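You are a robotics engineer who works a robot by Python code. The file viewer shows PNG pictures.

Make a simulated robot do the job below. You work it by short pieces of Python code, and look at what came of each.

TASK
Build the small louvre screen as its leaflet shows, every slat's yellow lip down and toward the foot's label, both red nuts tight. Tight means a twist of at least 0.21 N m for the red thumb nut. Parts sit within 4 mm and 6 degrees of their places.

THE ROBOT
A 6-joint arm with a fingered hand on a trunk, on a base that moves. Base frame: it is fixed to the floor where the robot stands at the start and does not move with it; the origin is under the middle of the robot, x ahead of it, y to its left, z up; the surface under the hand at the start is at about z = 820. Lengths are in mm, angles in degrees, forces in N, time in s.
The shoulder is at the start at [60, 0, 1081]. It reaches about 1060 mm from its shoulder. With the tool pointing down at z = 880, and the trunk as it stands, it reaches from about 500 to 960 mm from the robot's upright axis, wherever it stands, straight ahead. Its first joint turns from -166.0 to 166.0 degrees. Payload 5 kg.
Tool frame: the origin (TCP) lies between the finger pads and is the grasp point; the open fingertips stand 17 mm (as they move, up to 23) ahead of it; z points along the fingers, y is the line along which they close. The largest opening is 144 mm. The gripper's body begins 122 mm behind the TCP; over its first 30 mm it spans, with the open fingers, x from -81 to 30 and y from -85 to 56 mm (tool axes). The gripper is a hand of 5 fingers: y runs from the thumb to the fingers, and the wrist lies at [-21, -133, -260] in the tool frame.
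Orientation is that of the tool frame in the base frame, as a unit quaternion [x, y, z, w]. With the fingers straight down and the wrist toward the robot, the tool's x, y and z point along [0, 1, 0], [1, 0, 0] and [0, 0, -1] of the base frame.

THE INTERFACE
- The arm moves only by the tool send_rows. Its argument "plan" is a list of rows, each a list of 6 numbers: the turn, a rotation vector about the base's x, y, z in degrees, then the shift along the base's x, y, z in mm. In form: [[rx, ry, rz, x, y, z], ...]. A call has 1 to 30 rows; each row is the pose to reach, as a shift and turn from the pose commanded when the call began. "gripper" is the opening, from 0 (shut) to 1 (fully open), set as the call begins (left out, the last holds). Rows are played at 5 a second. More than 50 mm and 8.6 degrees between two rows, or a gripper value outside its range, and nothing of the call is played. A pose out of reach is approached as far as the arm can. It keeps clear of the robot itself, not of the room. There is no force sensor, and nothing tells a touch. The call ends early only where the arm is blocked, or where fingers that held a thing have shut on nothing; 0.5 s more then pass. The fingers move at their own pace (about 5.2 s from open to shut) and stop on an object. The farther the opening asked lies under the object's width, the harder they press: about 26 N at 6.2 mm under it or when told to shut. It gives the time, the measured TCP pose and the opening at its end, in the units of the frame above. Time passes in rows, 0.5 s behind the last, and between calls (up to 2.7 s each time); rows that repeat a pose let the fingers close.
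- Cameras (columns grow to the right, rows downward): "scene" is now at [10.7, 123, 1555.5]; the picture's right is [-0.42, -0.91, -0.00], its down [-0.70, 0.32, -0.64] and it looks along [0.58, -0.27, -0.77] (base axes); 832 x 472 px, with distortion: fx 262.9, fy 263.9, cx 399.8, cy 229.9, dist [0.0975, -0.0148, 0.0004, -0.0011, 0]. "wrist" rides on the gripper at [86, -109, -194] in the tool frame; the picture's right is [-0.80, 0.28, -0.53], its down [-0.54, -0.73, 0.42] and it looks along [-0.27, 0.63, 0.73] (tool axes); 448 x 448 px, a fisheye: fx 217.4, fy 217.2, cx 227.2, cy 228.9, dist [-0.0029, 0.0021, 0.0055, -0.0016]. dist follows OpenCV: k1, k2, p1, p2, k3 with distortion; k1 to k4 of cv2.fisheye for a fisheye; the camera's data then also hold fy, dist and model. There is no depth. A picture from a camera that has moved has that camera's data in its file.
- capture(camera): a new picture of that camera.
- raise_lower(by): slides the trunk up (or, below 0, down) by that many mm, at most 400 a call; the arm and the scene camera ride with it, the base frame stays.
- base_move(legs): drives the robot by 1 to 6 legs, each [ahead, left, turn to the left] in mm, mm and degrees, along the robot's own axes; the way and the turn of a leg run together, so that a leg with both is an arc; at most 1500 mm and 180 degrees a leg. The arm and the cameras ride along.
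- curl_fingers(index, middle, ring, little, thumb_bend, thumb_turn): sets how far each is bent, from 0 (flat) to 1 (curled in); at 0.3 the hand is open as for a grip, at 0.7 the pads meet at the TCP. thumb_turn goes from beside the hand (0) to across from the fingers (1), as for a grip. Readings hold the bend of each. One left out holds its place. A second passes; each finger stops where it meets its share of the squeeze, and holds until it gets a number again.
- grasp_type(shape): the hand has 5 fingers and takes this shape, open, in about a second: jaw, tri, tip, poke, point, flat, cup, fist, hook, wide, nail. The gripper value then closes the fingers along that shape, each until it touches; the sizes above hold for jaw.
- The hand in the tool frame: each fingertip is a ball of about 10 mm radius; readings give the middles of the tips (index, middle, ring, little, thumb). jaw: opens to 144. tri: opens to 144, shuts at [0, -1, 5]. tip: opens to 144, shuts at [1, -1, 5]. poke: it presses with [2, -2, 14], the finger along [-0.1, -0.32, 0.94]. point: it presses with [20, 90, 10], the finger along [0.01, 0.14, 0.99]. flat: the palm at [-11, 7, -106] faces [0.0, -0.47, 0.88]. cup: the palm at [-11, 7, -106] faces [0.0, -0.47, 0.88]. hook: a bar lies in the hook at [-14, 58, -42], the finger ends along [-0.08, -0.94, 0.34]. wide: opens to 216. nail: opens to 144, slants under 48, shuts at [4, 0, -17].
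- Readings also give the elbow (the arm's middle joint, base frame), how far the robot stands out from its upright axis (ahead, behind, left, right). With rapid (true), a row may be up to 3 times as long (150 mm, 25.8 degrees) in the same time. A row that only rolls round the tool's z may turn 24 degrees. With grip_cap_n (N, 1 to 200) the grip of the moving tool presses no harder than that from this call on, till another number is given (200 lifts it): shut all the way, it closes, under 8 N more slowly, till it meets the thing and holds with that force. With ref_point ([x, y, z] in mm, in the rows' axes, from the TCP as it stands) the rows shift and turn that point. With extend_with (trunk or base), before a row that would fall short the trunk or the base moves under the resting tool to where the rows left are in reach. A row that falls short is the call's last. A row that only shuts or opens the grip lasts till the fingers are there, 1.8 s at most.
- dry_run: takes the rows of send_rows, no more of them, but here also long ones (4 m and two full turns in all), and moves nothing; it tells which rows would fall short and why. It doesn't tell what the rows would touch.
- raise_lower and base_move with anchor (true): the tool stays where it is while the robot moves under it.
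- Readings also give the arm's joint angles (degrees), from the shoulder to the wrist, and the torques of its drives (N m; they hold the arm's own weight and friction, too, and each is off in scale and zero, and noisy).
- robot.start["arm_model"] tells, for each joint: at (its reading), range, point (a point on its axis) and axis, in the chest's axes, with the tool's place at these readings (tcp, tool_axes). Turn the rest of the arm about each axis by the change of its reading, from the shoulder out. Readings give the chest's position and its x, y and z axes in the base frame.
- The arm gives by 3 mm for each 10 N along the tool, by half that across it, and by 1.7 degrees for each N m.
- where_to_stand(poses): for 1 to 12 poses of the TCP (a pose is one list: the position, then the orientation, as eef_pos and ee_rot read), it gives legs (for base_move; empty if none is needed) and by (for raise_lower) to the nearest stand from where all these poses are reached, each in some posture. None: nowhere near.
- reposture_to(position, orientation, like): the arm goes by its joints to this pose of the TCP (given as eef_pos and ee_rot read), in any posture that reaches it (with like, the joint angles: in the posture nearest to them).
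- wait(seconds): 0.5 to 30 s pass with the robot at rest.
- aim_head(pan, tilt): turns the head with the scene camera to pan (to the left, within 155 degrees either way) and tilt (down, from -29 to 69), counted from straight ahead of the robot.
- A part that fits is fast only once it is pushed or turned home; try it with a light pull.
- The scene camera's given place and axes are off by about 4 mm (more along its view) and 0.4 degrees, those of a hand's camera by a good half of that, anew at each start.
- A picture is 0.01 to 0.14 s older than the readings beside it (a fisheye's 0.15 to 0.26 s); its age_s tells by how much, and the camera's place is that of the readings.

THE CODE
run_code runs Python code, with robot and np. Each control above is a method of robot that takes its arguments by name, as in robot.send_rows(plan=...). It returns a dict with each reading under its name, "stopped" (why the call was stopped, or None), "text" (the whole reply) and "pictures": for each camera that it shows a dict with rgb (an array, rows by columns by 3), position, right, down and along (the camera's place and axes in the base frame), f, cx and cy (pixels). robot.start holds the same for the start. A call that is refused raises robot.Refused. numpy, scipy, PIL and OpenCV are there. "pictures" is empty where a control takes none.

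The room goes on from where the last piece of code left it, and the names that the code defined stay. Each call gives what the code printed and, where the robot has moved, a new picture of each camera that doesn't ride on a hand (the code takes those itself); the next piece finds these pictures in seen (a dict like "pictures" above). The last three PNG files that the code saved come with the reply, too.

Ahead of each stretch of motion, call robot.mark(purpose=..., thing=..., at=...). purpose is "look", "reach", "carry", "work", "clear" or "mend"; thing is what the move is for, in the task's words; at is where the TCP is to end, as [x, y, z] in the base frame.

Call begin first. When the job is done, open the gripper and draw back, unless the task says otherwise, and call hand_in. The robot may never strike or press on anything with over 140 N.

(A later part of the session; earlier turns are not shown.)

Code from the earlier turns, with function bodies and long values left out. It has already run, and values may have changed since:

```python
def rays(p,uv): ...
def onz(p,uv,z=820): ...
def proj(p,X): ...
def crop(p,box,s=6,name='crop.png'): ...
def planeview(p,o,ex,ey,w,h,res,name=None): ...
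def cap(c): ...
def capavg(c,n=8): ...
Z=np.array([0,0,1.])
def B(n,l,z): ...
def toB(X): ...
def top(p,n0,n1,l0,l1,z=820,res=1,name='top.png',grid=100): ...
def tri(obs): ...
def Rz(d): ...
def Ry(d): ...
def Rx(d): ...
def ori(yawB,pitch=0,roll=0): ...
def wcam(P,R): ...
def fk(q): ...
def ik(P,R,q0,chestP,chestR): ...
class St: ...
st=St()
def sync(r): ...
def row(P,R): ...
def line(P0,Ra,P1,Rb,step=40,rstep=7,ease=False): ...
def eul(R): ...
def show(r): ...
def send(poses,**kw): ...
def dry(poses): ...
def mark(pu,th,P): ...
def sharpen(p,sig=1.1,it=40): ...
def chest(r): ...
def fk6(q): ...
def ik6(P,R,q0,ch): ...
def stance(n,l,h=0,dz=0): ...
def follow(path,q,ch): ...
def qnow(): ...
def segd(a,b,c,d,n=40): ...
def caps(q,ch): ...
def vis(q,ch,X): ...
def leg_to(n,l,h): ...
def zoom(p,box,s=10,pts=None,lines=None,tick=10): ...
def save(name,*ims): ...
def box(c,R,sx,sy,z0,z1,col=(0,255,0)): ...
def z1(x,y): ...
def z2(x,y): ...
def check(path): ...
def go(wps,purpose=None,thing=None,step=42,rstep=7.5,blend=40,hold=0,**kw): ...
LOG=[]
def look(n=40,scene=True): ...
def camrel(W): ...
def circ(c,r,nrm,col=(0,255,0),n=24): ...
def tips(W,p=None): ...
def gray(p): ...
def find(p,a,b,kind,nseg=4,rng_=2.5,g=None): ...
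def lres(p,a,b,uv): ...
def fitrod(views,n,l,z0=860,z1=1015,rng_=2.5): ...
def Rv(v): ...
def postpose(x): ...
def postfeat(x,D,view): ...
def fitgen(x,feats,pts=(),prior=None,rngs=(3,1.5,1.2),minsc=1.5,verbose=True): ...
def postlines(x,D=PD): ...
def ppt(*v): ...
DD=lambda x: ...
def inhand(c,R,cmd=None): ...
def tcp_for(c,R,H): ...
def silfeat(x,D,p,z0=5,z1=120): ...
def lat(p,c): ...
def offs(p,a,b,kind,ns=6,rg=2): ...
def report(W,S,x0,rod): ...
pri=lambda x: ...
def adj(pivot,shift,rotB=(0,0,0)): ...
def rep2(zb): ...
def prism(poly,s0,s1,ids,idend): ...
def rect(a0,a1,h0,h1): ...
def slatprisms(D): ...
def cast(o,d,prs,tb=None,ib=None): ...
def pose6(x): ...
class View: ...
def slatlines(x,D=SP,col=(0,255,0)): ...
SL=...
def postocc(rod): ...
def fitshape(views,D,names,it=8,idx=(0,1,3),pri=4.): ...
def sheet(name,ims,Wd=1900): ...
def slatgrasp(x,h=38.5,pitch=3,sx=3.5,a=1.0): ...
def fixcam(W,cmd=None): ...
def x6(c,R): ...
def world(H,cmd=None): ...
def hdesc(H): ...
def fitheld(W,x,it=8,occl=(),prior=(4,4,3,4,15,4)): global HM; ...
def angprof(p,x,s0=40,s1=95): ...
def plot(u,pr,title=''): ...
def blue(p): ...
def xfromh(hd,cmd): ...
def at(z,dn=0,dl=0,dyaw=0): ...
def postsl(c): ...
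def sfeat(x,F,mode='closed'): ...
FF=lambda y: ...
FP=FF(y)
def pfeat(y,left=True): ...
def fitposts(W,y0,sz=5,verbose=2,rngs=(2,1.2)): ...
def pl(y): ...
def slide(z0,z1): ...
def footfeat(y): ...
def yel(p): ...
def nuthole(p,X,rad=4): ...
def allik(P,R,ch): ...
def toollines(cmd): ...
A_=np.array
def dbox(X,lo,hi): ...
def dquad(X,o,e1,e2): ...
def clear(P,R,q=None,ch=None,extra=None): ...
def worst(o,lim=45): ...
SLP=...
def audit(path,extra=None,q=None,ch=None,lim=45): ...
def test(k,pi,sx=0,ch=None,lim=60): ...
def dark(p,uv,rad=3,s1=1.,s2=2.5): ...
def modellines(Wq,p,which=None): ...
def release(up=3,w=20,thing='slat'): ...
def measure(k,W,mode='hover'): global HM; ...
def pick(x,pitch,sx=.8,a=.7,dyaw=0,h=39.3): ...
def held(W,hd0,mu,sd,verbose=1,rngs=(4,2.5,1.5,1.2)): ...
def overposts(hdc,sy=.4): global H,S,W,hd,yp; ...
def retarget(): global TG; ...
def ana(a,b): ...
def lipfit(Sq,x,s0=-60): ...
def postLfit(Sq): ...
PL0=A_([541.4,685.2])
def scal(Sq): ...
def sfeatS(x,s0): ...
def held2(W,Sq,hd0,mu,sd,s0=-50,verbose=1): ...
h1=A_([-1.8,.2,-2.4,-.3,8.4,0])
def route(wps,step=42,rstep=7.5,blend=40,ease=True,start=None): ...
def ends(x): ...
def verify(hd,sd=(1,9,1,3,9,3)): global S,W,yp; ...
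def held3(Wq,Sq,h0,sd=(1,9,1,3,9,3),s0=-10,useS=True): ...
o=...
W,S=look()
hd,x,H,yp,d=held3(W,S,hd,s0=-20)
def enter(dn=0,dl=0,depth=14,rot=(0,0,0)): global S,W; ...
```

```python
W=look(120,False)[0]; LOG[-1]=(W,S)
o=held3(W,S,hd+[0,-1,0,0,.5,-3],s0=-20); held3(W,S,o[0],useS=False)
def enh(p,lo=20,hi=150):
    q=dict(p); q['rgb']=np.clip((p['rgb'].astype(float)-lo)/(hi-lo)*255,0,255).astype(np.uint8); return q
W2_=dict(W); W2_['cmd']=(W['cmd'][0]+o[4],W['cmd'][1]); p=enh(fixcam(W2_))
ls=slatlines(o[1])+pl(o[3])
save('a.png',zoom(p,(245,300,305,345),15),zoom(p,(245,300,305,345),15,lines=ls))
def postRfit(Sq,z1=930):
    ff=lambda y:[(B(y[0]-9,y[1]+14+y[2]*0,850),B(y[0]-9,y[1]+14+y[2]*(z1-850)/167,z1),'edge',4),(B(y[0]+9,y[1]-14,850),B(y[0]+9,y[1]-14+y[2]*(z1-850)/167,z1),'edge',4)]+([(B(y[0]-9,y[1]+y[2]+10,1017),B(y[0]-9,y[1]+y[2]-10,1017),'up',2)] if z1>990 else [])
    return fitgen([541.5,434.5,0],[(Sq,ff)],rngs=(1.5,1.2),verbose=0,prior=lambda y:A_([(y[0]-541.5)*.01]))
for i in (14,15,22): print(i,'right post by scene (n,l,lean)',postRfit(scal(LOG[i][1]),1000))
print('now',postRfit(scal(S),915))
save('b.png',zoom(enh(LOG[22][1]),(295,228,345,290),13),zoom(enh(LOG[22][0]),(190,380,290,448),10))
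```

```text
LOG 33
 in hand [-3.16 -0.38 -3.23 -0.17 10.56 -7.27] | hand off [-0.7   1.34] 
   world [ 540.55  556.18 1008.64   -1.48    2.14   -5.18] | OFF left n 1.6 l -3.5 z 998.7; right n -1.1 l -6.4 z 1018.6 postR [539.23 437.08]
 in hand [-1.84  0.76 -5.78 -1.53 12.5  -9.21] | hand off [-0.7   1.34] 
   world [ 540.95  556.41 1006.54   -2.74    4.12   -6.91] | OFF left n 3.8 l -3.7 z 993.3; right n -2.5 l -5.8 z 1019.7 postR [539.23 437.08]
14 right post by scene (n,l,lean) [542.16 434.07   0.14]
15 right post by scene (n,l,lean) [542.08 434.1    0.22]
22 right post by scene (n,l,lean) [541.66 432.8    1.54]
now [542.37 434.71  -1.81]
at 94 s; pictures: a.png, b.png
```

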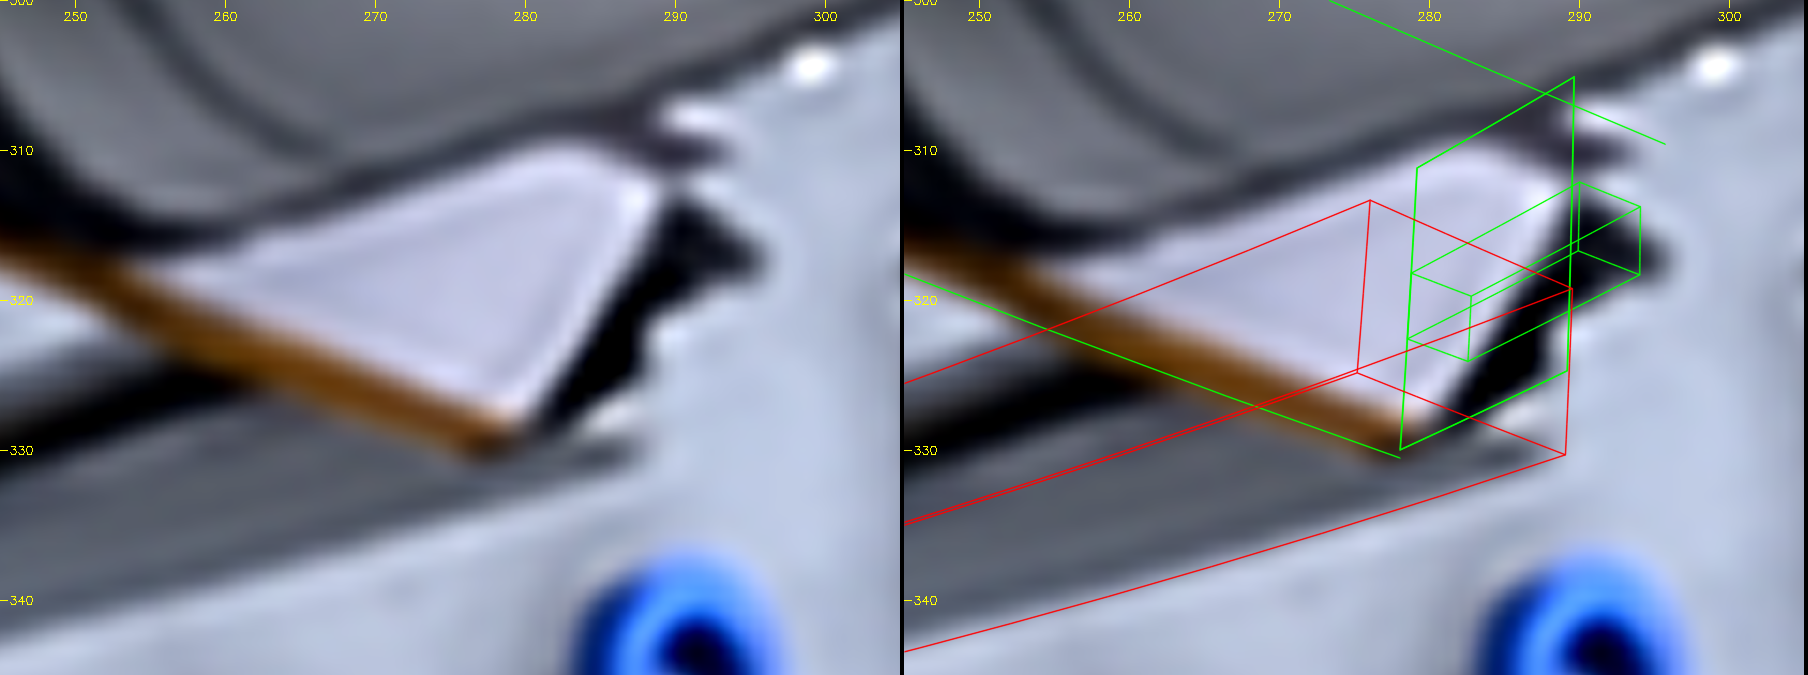

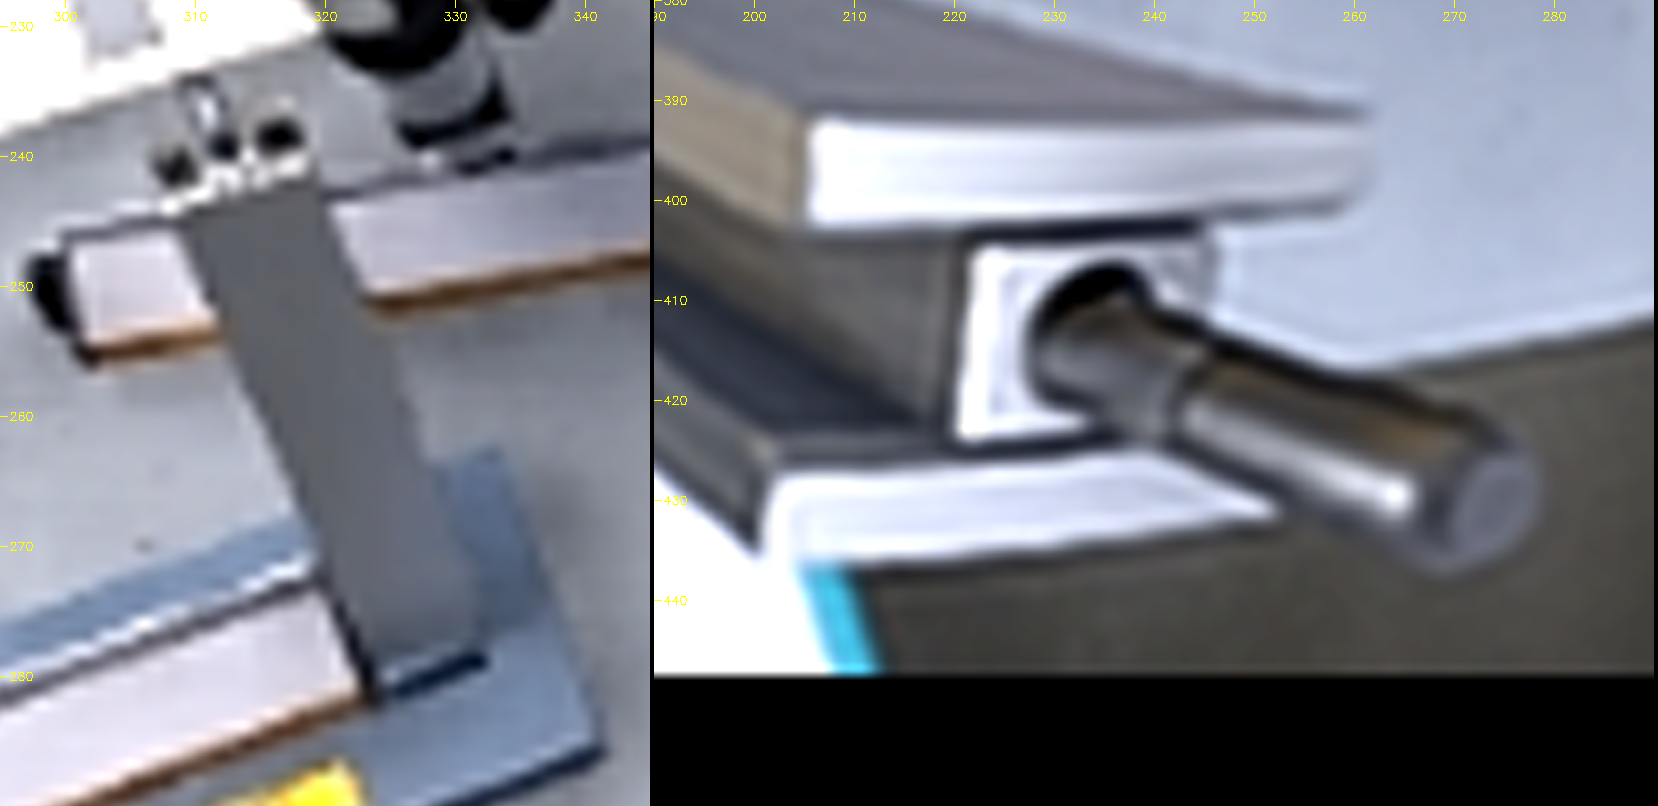

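```python
Wp=W; hd,x,H,yp,d=o; piv=world(H)[0]
path=[adj(piv,B(*sh,0),(0,0,yw)) for sh,yw in (((.3,1.7),.15),((.7,3.3),.4),((1.2,3.6),.75),((1.7,3.6),1.1),((1.7,3.6),1.1))]
mark('mend','slat',path[-1][0]); r=send(path)
W,S=look(); o=held3(W,S,hd+[0,0,0,.5,-.5,2],s0=-20); held3(W,S,o[0],useS=False)
save('a.png',zoom(ana(Wp,W),(100,200,300,340),4),zoom(W,(95,205,155,270),8),zoom(W,(245,295,305,360),8))
```

```text
t 95.6 stop None | B [ 545.9  561.6 1047.9] ypr [-0.5  8.4  1.7] | err [-1.1 -0.3  0.8] [-0.4  0.   0.1] w 0.0
   q [-44.6, -10.3, 0.0, 127.0, -63.0, 45.3, 68.3] tau [-0.84, -15.49, 0.07, -16.27, -1.52, -1.03, 0.11]
LOG 34
 in hand [-4.01 -0.57 -1.7  -0.62 10.46 -6.76] | hand off [-1.76  0.32] 
   world [ 540.17  558.9  1010.     -0.82    2.05   -4.6 ] | OFF left n 0.0 l -0.7 z 1001.2; right n -0.1 l -4.7 z 1018.8 postR [539.   437.99]
 in hand [-2.61  0.61 -4.32 -2.   12.6  -8.73] | hand off [-1.76  0.32] 
   world [ 540.52  559.16 1007.83   -2.09    4.24   -6.36] | OFF left n 2.2 l -0.8 z 995.7; right n -1.6 l -4.1 z 1020.0 postR [539.   437.99]
at 96 s; pictures: scene, a.png
```

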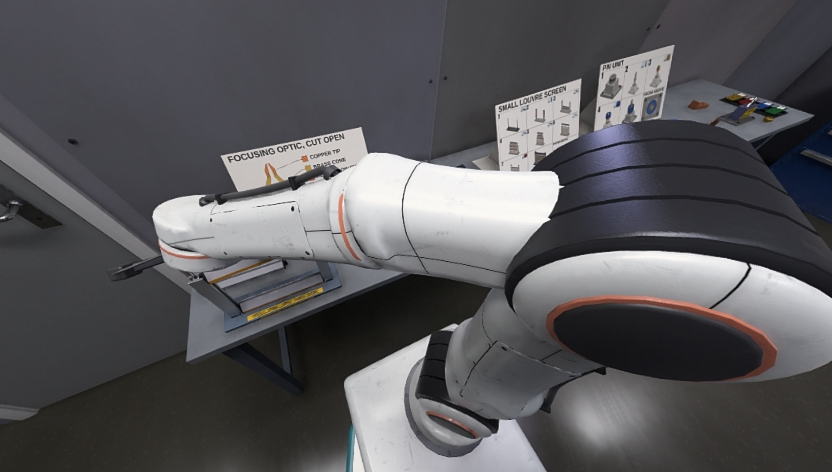

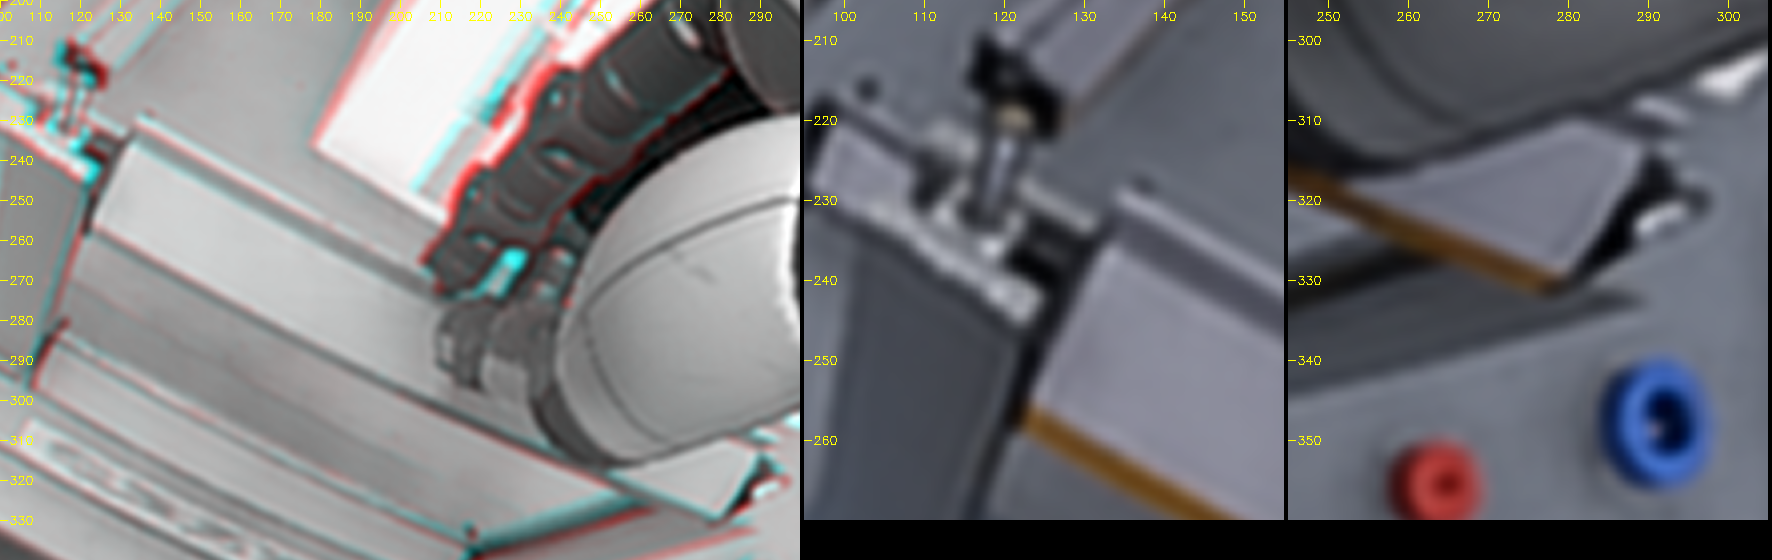

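```python
def latoff(o):
    l,r_=ends(o[1]); yp=o[3]; return .8*(r_[0]-yp[2])+.6*(r_[1]-yp[3]-16)
Wp=W; hd,x,H,yp,d=o; c,R=world(H); piv=c+R@[0,114,0]
path=[adj(piv,B(0,0,0),(0,0,yw)) for yw in (.3,.6,.9,1.2,1.2)]
mark('mend','slat',path[-1][0]); r=send(path)
W,S=look(); o=held3(W,S,hd+[0,0,0,.5,-.5,2],s0=-20); held3(W,S,o[0],useS=False); print('lateral',latoff(o))
save('a.png',zoom(ana(Wp,W),(100,200,300,340),4),zoom(W,(95,205,155,270),8),zoom(W,(245,295,305,360),8))
```

```text
t 97.1 stop None | B [ 547.2  561.6 1047.8] ypr [0.2 8.5 1.7] | err [-2.1 -0.3  0.7] [-0.4 -0.  -0.5] w 0.0
   q [-44.0, -10.2, 0.0, 127.1, -62.3, 44.0, 67.5] tau [0.5, -16.15, 0.06, -17.34, -1.75, -1.01, -0.03]
LOG 35
 in hand [-3.31  0.16 -2.96 -1.25 12.02 -5.54] | hand off [-1.24  0.6 ] 
   world [ 542.94  560.77 1008.87   -0.19    3.63   -3.28] | OFF left n 1.5 l 1.4 z 1002.6; right n 2.3 l -2.3 z 1015.2 postR [540.64 437.28]
 in hand [-2.07  1.07 -5.22 -2.41 13.86 -7.16] | hand off [-1.24  0.6 ] 
   world [ 543.28  560.97 1007.     -1.24    5.52   -4.73] | OFF left n 3.4 l 1.4 z 998.0; right n 1.1 l -1.9 z 1016.0 postR [540.64 437.28]
lateral 0.47679021121927034
at 97 s; pictures: scene, a.png
```

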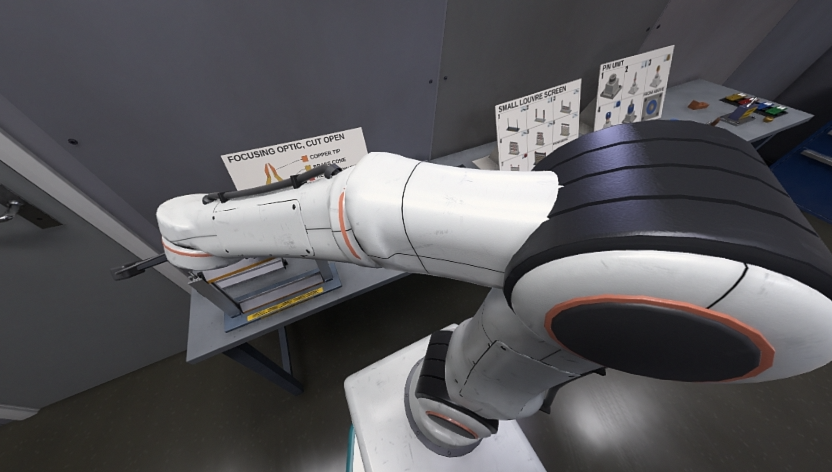

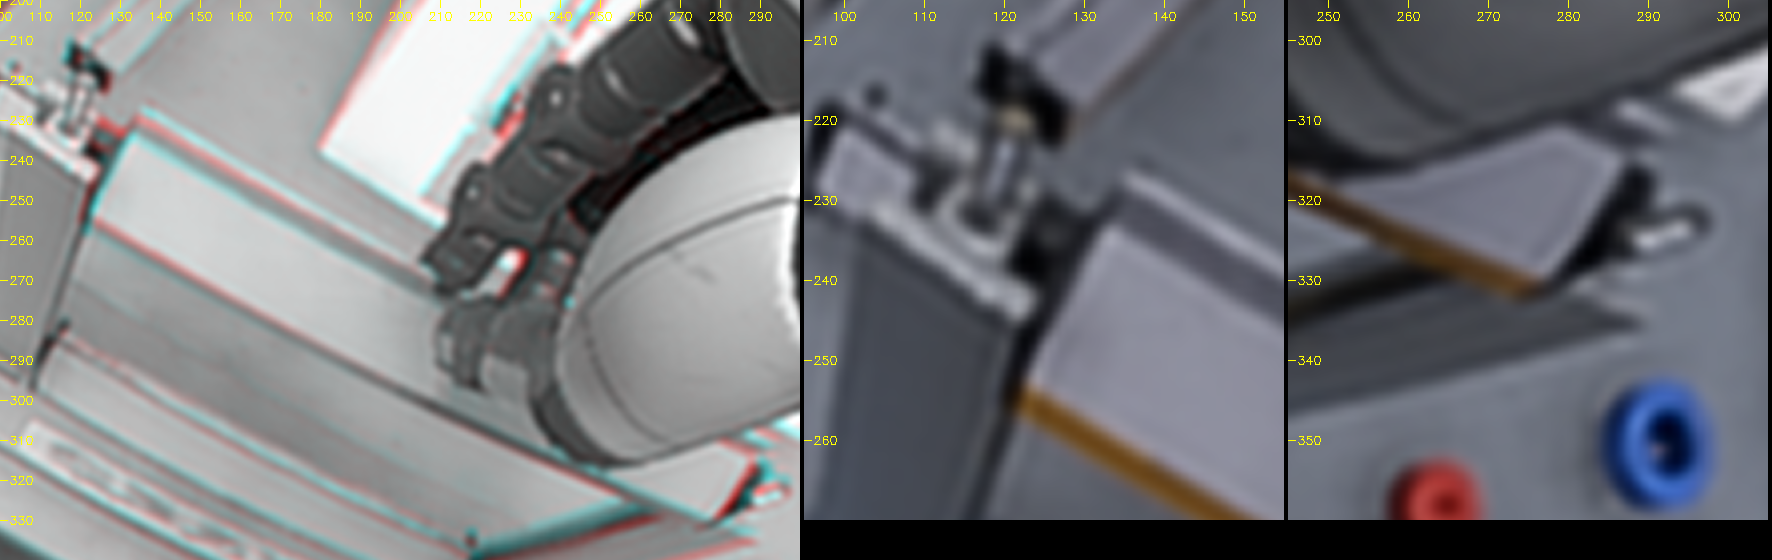

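```python
Wp=W; hd,x,H,yp,d=o; c,R=world(H); piv=c+R@[0,114,0]
path=[adj(piv,B(-.3*t,-.6*t*t,-5*t),(2.7*t,-3*t*t,-.2*t*t)) for t in (.2,.45,.7,.97,1)]
mark('mend','slat',path[-1][0]); r=send(path)
W,S=look(); o=held3(W,S,hd,s0=10); held3(W,S,o[0],useS=False); print('lateral',latoff(o))
save('a.png',zoom(ana(Wp,W),(100,200,300,340),4),zoom(W,(95,205,155,270),8),zoom(W,(255,295,315,360),8))
```

```text
t 98.6 stop None | B [ 544.8  560.1 1037.1] ypr [-0.2 11.5  4.8] | err [-1.6  0.8  0.1] [-0.  -0.1 -0.1] w 0.0
   q [-44.0, -12.3, 0.0, 132.3, -69.4, 38.8, 79.3] tau [-0.12, -14.38, 0.24, -17.29, -1.52, -0.53, -0.07]
LOG 36
 in hand [-2.1  -0.39 -4.55 -2.25 12.7  -5.57] | hand off [-1.15  1.25] 
   world [543.16 560.35 997.14  -1.2    1.41  -0.4 ] | OFF left n 4.0 l 1.1 z 996.4; right n 0.9 l -2.3 z 997.9 postR [539.98 436.66]
 in hand [-1.21  0.2  -6.13 -3.07 14.04 -6.68] | hand off [-1.15  1.25] 
   world [543.47 560.53 995.86  -1.86   2.82  -1.35] | OFF left n 5.5 l 1.2 z 993.3; right n 0.0 l -2.0 z 998.4 postR [539.98 436.66]
lateral -0.6475923392026287
at 99 s; pictures: scene, a.png
```

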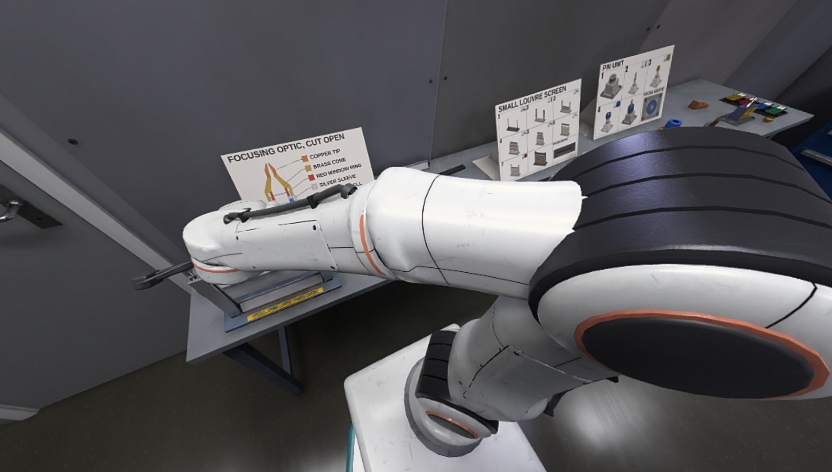

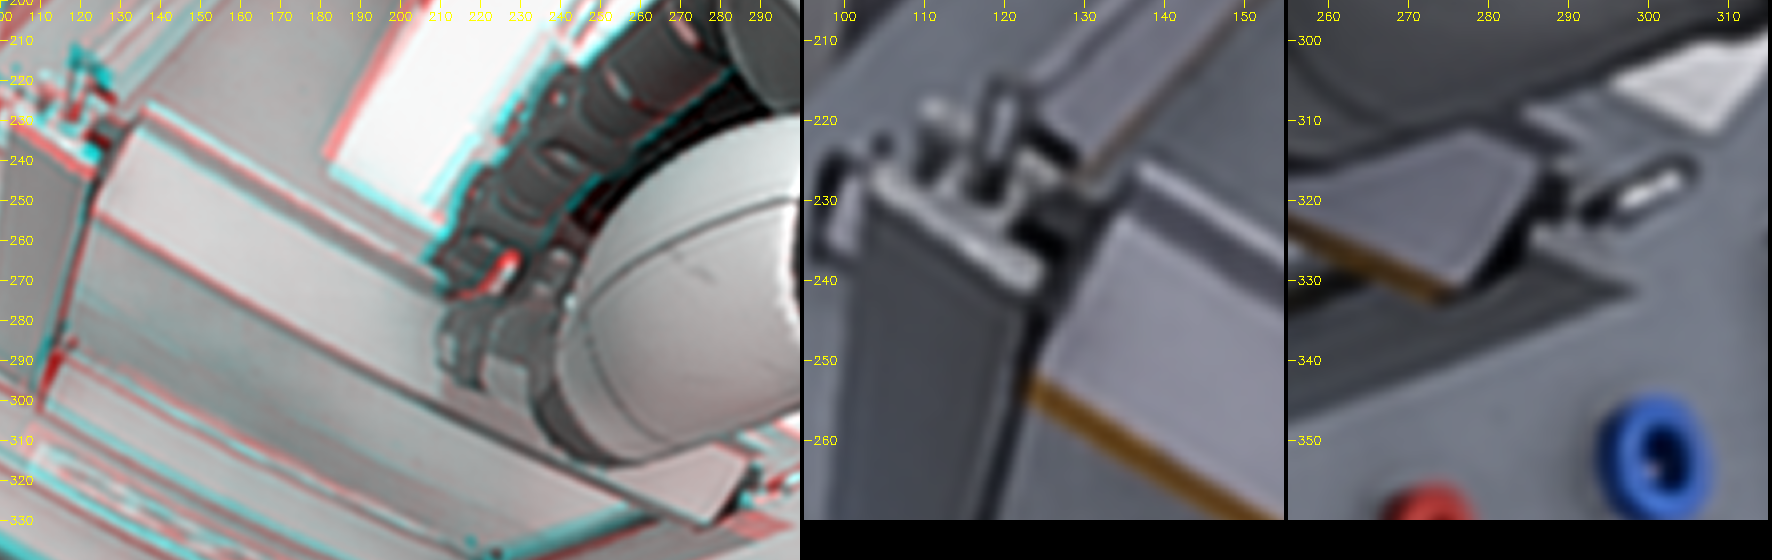

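```python
hd,x,H,yp,d=o
def down(z0,z1,sh=(0,0),rot=(0,0,0)):
    piv=world(H)[0]; zs=slide(z0,z1); path=[]
    for z in zs:
        t=min(1,(z0-z)/min(40,z0-z1)); path.append(adj(piv,B(sh[0]*t,sh[1]*t,z-z0),A_(rot)*t))
    return path
path=down(x[2],857,(-1.4,-.3),(0,0,-1)); audit(path); print(dry(path)[:60])
if check(path):
    mark('carry','slat',path[-1][0]); r=send(path)
    W,S=look(); held(W,hd,hd,[.5,9,.5,3,20,3],0)
    save('a.png',zoom(W,(0,0,448,448),2,tick=50),zoom(W,(95,180,330,360),4))
```

```text
rows 9 ik 0.0 margin 8 end [ -44.    4.  139. -107.   34.  126.] {'postR': (18, 'palm', 0.81), 'rodR': (30, 'palm', 0.62)}
every row is in reach
fingertips at the last pose, as now be
rows 9 ik err 0.0 margin 8 maxstep 8 end q [ -44.    4.  139. -107.   34.  126.]
t 100.7 stop None | B [543.4 559.2 898.3] ypr [-1.2 11.4  4.5] | err [-1.6  0.2  1.4] [-0.3  0.  -0.1] w 0.0
   q [-44.6, 3.9, 0.0, 139.4, -105.6, 34.5, 125.0] tau [-0.96, -16.6, 0.25, -11.82, -0.9, 1.28, -0.04]
LOG 37
 world [543.54 558.71 856.71  -1.32   1.03  -0.58]
at 101 s; pictures: scene, a.png
```

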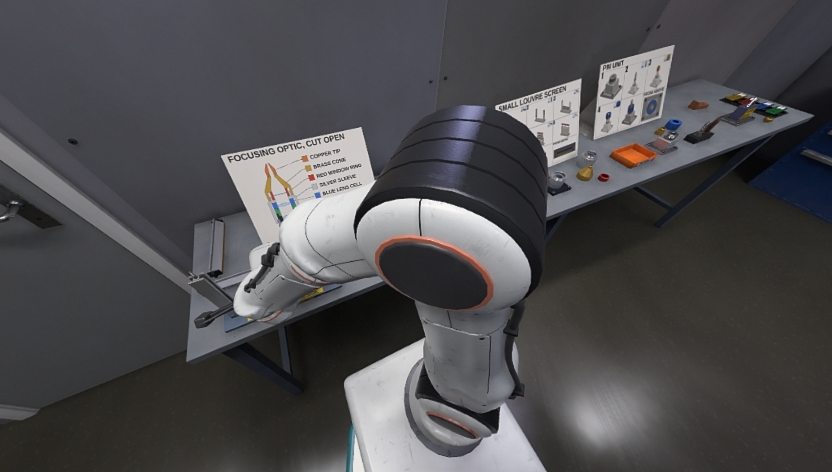

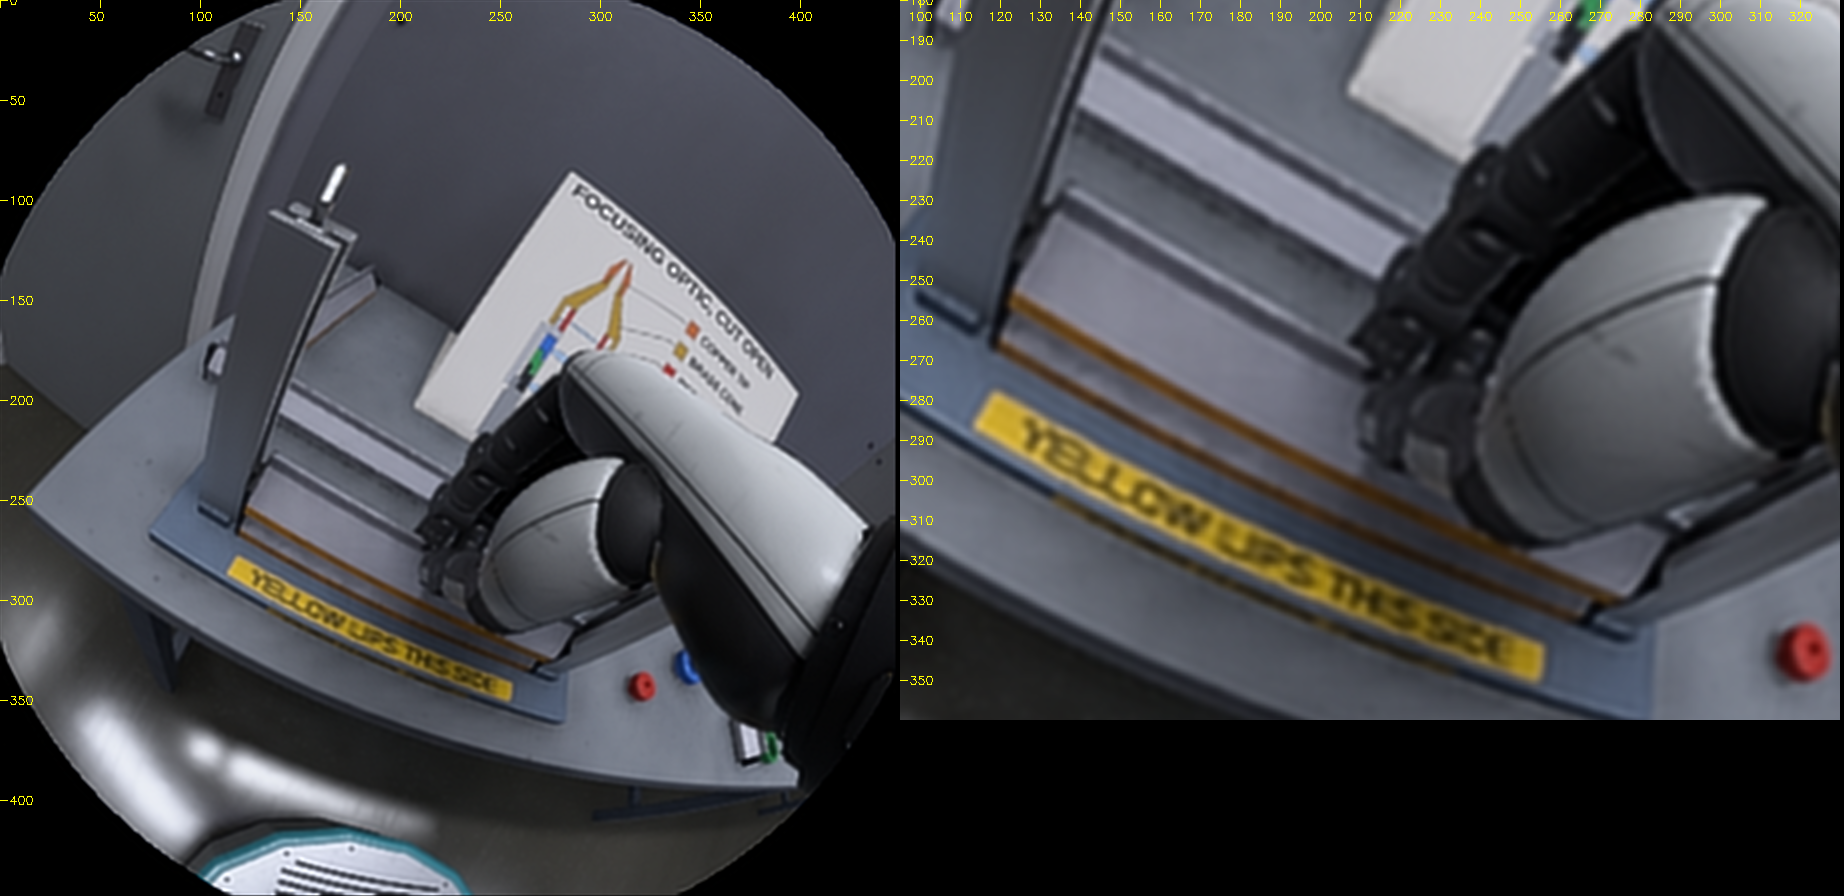

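```python
Pg,Rg=slatgrasp(SL['D'],39.3,1,.8); Rg=Rz(-4)@Rg
P=st.P+2*Z; Rp=st.R
wps=[(B(545,560,1085),ori(3,6)),(B(570,330,1075),ori(40,3)),(Pg+120*Z,Rg),(Pg+42*Z,Rg)]
pa=route(wps,start=(P,Rp),blend=30,step=45,rstep=8); audit([(P,Rp)]+pa+[(Pg,Rg)]); print(dry(pa+[(Pg,Rg)])[:300])
```

```text
rows 22 ik 0.0 margin 3 end [  31.   39.   88.    1.   96. -168.] {'postR': (18, 'palm', 0.0), 'rodR': (21, 'thumb', 0.37)}
every row is in reach
fingertips at the last pose, as now bent (base frame): [[555.0, -236.0, 853.0], [575.0, -246.0, 855.0], [588.0, -271.0, 952.0], [603.0, -279.0, 959.0], [556.0, -256.0, 856.0]]
at 101 s; pictures: scene
```

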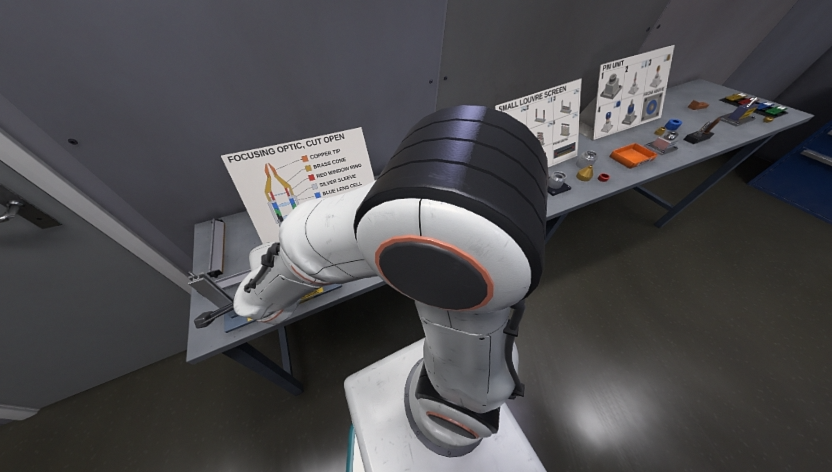

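```python
r=release(2)
r=go(wps,'reach','slat',blend=30,step=45,rstep=8)
W,S=look(); xD=measure('D',W)
save('a.png',zoom(fixcam(W),(0,0,448,448),2,tick=50,lines=slatlines(xD)),zoom(S,(170,170,400,340),4,tick=50))
print('slat 1',lipfit(scal(S),[544,557,832,0,0,0],-90),'slat 2',lipfit(scal(S),[544,557,856,0,0,0],-90),'posts',postLfit(S),postRfit(scal(S),1000))
```

```text
t 101.6 stop None | B [544.3 560.2 899. ] ypr [-1.2 11.4  4.5] | err [-0.7  1.2  0.1] [-0.3  0.  -0.1] w 8.8
   q [-44.7, 3.7, 0.0, 139.4, -105.2, 34.4, 124.6] tau [-0.5, -18.34, 0.51, -12.8, -0.97, 1.2, -0.05]
rows 20 ik err 0.0 margin 3 maxstep 34 end q [  31.   36.   87.   -1.  101. -168.]
t 107.0 stop None | B [602.2 105.8 900.2] ypr [96.3  1.2 -0.1] | err [-1.3 -0.3 -1.1] [ 0.2 -0.   0.1] w 19.4
   q [31.1, 35.1, 0.0, 87.5, -1.4, 100.8, -168.7] tau [-0.7, -30.6, 0.22, -12.0, 1.64, 2.09, -0.01]
LOG 38
render fit [606.66 108.33  99.75] line fit [606.95 107.84  99.46]
slat 1 [543.51 560.09   0.22] slat 2 [544.35 560.92  -0.51] posts [538.57 686.66] [541.43 435.23  -1.52]
at 107 s; pictures: scene, a.png
```

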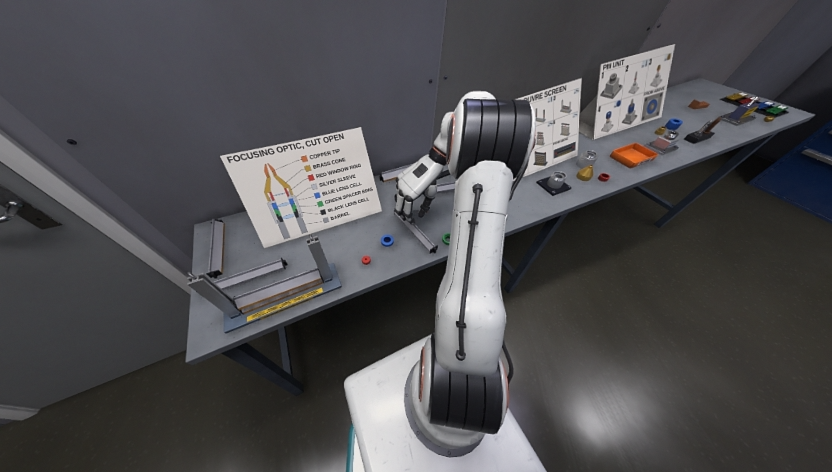

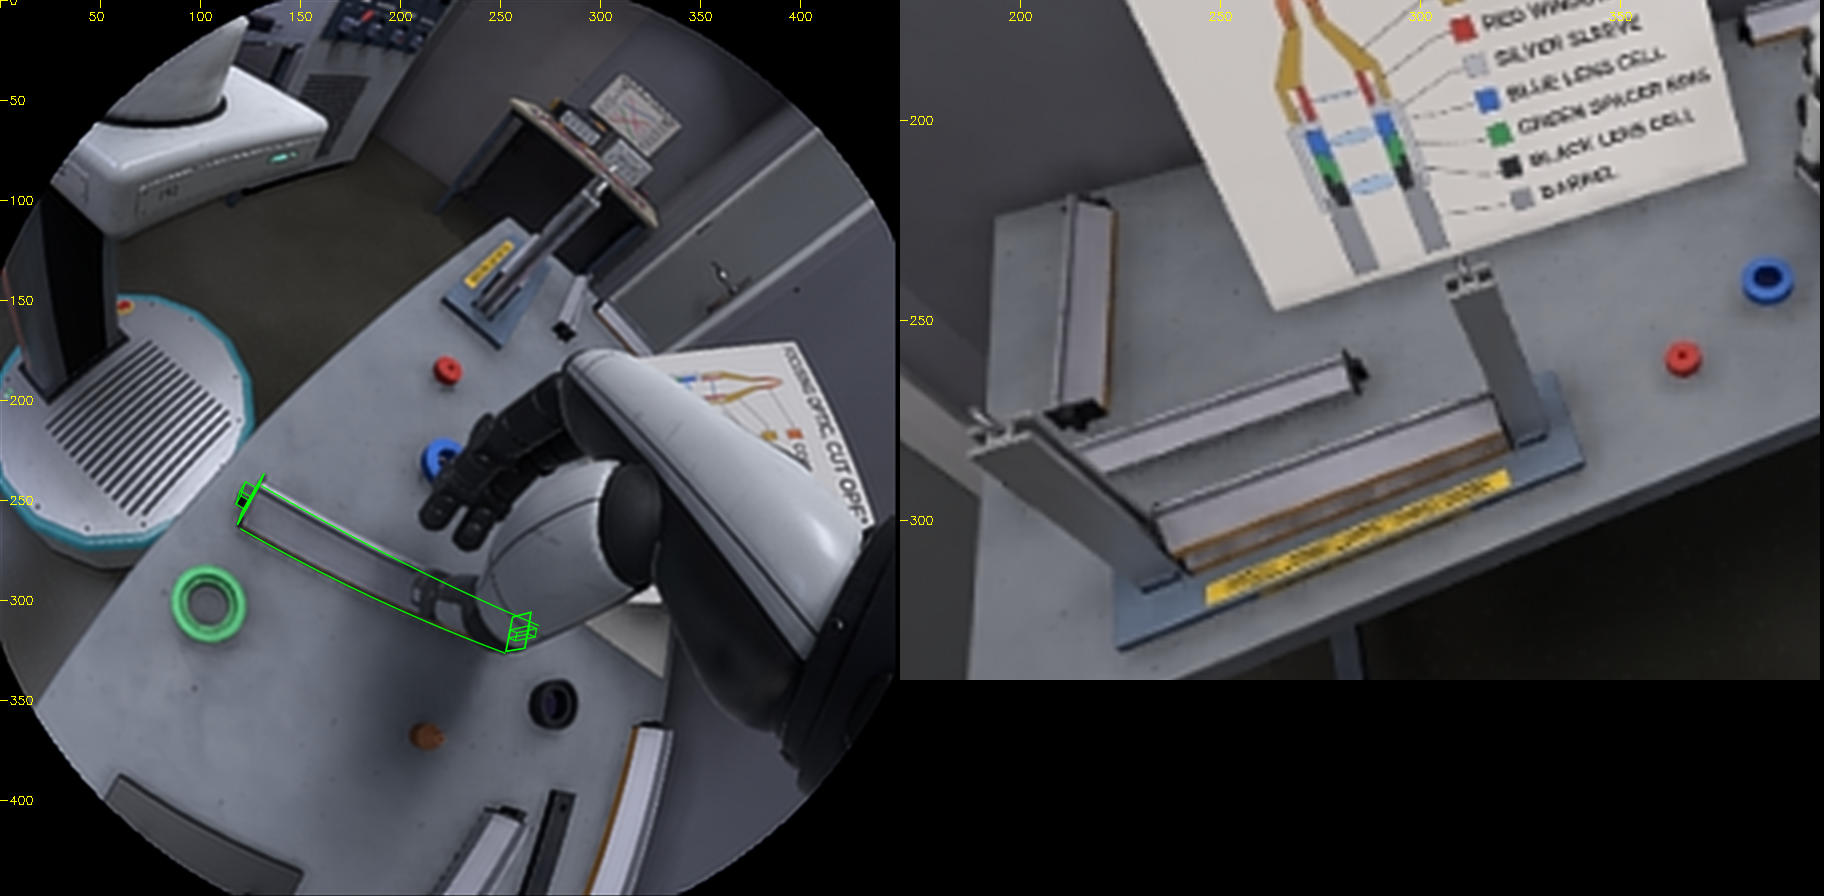

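```python
Wcl=pick(xD,1,dyaw=-2)
hd0=A_([-2.4,0,-2.4,1,7,0])
hdc,x,H=held(Wcl,hd0,hd0,[2,9,2,9,20,.1],2)
save('a.png',zoom(fixcam(Wcl),(110,200,300,340),5),zoom(fixcam(Wcl),(110,200,300,340),5,lines=slatlines(x)))
```

```text
rows 5 ik err 0.0 margin 3 maxstep 1 end q [  31.   39.   87.    0.   96. -169.]
t 108.2 stop None | B [604.6 108.7 859. ] ypr [97.3  1.1 -0.1] | err [-1.4  0.3 -0.3] [ 0.1 -0.1 -0.2] w 19.4
   q [30.6, 38.8, 0.0, 87.8, 0.6, 96.2, -169.0] tau [-0.84, -31.35, 0.18, -11.57, 1.65, 2.07, -0.04]
t 110.3 stop None | B [604.8 108.6 859.4] ypr [97.2  1.2  0. ] | err [-1.2  0.2  0.1] [ 0.2  0.1 -0.3] w 0.2
   q [30.6, 38.8, 0.0, 87.7, 0.6, 96.3, -169.0] tau [-0.41, -30.17, 0.38, -11.44, 1.26, 1.95, -0.03]
[[12.9, 6.1, 5.8], [-11.0, 8.0, 4.7], [-34.8, -9.4, -90.2], [-53.2, -9.2, -98.9], [0.4, -9.9, 3.3]]
LOG 39
fit [-5.49  3.59  0.64  2.39  4.21 -0.05] 
 sd [0.24 0.17 0.42 0.09 0.41 0.16]
[[0.0, 0.0, 0.1, 0.2], [-0.1, -0.1, -0.1, -0.3], [0.0, 0.0, 0.0, 0.1, 0.0, 0.0], [0.0], [-0.0, 0.0], [0.1, -0.1], [-0.2, 0.0, 0.2, 0.0, -0.0, -0.0]]
 world [603.59 100.55 824.9   99.85   3.21  -0.09]
at 110 s; pictures: scene, a.png
```

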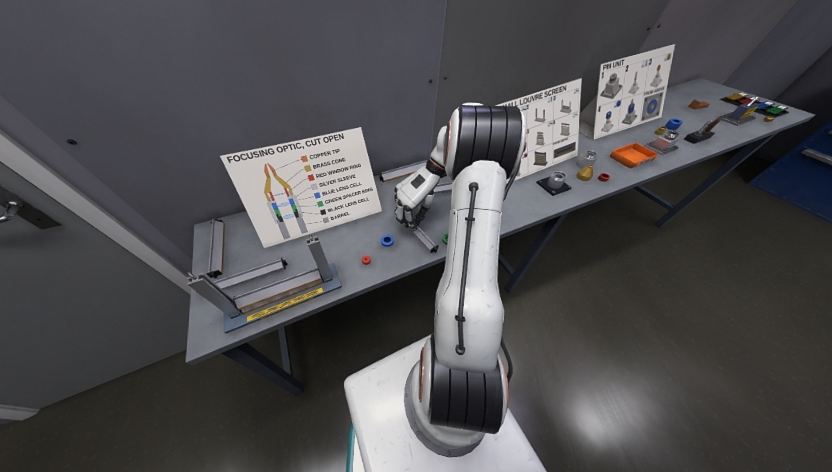

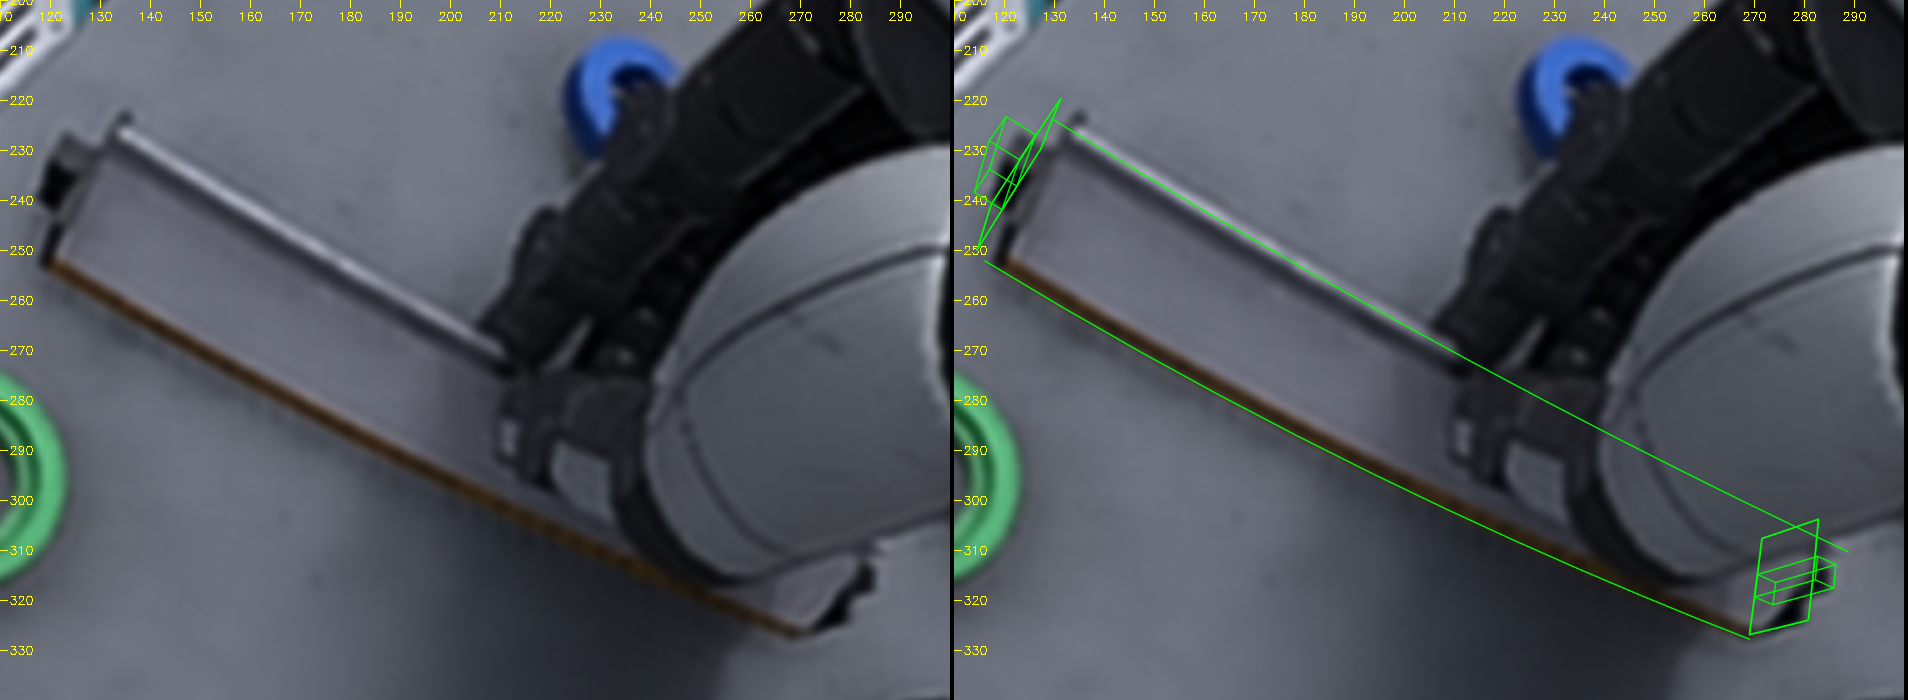

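```python
def sfeat(x,F,mode='closed'):
    c,R=pose6(x); f=lambda *v: c+R@np.array(v); Lb=F['Lb']; af=F['af']; wg=lambda t,s_: f(-1.2+(af+1.2)*t,s_,29-20*t)
    o=[(f(-1.2,28,F['ht']),f(-1.2,100,F['ht']),'dn',4),(f(-1.2,28,F['hd']),f(-1.2,100,F['hd']),'up',4),(wg(1,-30 if mode=='closed' else 10),wg(1,100),'dn',6),(wg(.35,Lb),wg(.8,Lb),'up',2)]
    if mode!='hover': o+=[(wg(1,-102),wg(1,-85),'dn',2),(wg(.5,-Lb),wg(.78,-Lb),'dn',2)]
    return o
hdc,x,H=held(Wcl,[-3.5,0,-2.4,2.3,5,0],hd0,[2,9,2,9,20,.1],2,rngs=(3,2,1.2))
assert abs(hdc[1])<2.5 and -4<hdc[2]<-1
TG=A_([542.6,557.6,1017,-.1,0,0])
def att(z,tilt=0): return tcp_for(*pose6(TG+[0,0,z-1017,0,0,tilt]),H)
wps=[(st.P+100*Z,st.R),(B(590,260,1085),ori(50,3)),(B(548,520,1115),ori(4,5)),att(1062),att(1048)]
audit(route(wps,blend=30,step=42,rstep=7.5),(H,SLP))
r=go(wps,'carry','slat',blend=30)
def status(h0,s0=-40):
    global W,S,o,hd,x,H,yp,d
    W,S=look(); o=held3(W,S,h0,s0=s0); held3(W,S,o[0],sd=(1,9,1,3,9,.05),useS=False) if 0 else None
    hd,x,H,yp,d=o; l,r_=ends(x); print('   lateral %.2f n_eq %.2f'%(latoff(o),(latoff(o)-.6*(l[1]-yp[1]+16))/.8))
    save('a.png',zoom(W,(80,200,310,370),4),zoom(S,(160,210,350,340),4))
status(hdc); print('as on the bench:'); held3(W,S,hdc,sd=(.3,9,.3,3,3,.1),useS=False);
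```

```text
fit [-3.27  0.13 -3.51  2.4   5.9  -0.01] 
 sd [0.26 0.25 0.47 0.09 0.43 0.15]
[[-0.0, 0.0, 0.1, 0.1], [-0.1, -0.0, -0.0, -0.1], [0.0, 0.0, 0.0, 0.0, 0.0, 0.0], [-0.3, 0.3], [-0.0, 0.0], [0.1, -0.1], [-0.0, 0.0, -0.1, 0.0, -0.0, -0.0]]
 world [606.87 102.26 820.86  99.86   4.9   -0.05]
rows 18 ik 0.0 margin 3 end [-45. -11. 121. -58.  54.  57.] {'postR': (31, 'load', 0.98), 'rodR': (7, 'load', 0.98), 'postL': (31, 'load', 0.98), 'rodL': (11, 'load', 0.97)}
rows 18 ik err 0.0 margin 3 maxstep 31 end q [-45. -11. 121. -58.  54.  57.]
t 115.0 stop None | B [ 544.7  557.9 1087.9] ypr [-2.4  5.9  0.2] | err [-0.8  0.6  1.1] [-0.  -0.   0.1] w 0.2
   q [-44.5, -10.9, 0.0, 120.7, -57.5, 54.4, 56.7] tau [-0.33, -16.31, 0.21, -16.94, -1.64, -1.37, -0.01]
LOG 40
 in hand [-4.84 -0.51 -0.56  1.89  5.53  0.22] | hand off [-1.25  2.25] 
   world [ 539.68  559.44 1050.77   -0.61   -0.37    0.28] | OFF left n -0.5 l 0.2 z 1051.3; right n -1.0 l -4.9 z 1050.2 postR [539.53 438.35]
   lateral -3.76 n_eq -4.87
as on the bench:
 in hand [-3.84 -0.17 -2.45  1.49  6.86 -0.53] | hand off [-1.25  2.25] 
   world [ 540.07  559.32 1049.     -1.01    0.96   -0.43] | OFF left n 0.6 l 0.1 z 1048.2; right n -1.4 l -5.0 z 1049.8 postR [539.53 438.35]
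at 115 s; pictures: scene, a.png
```

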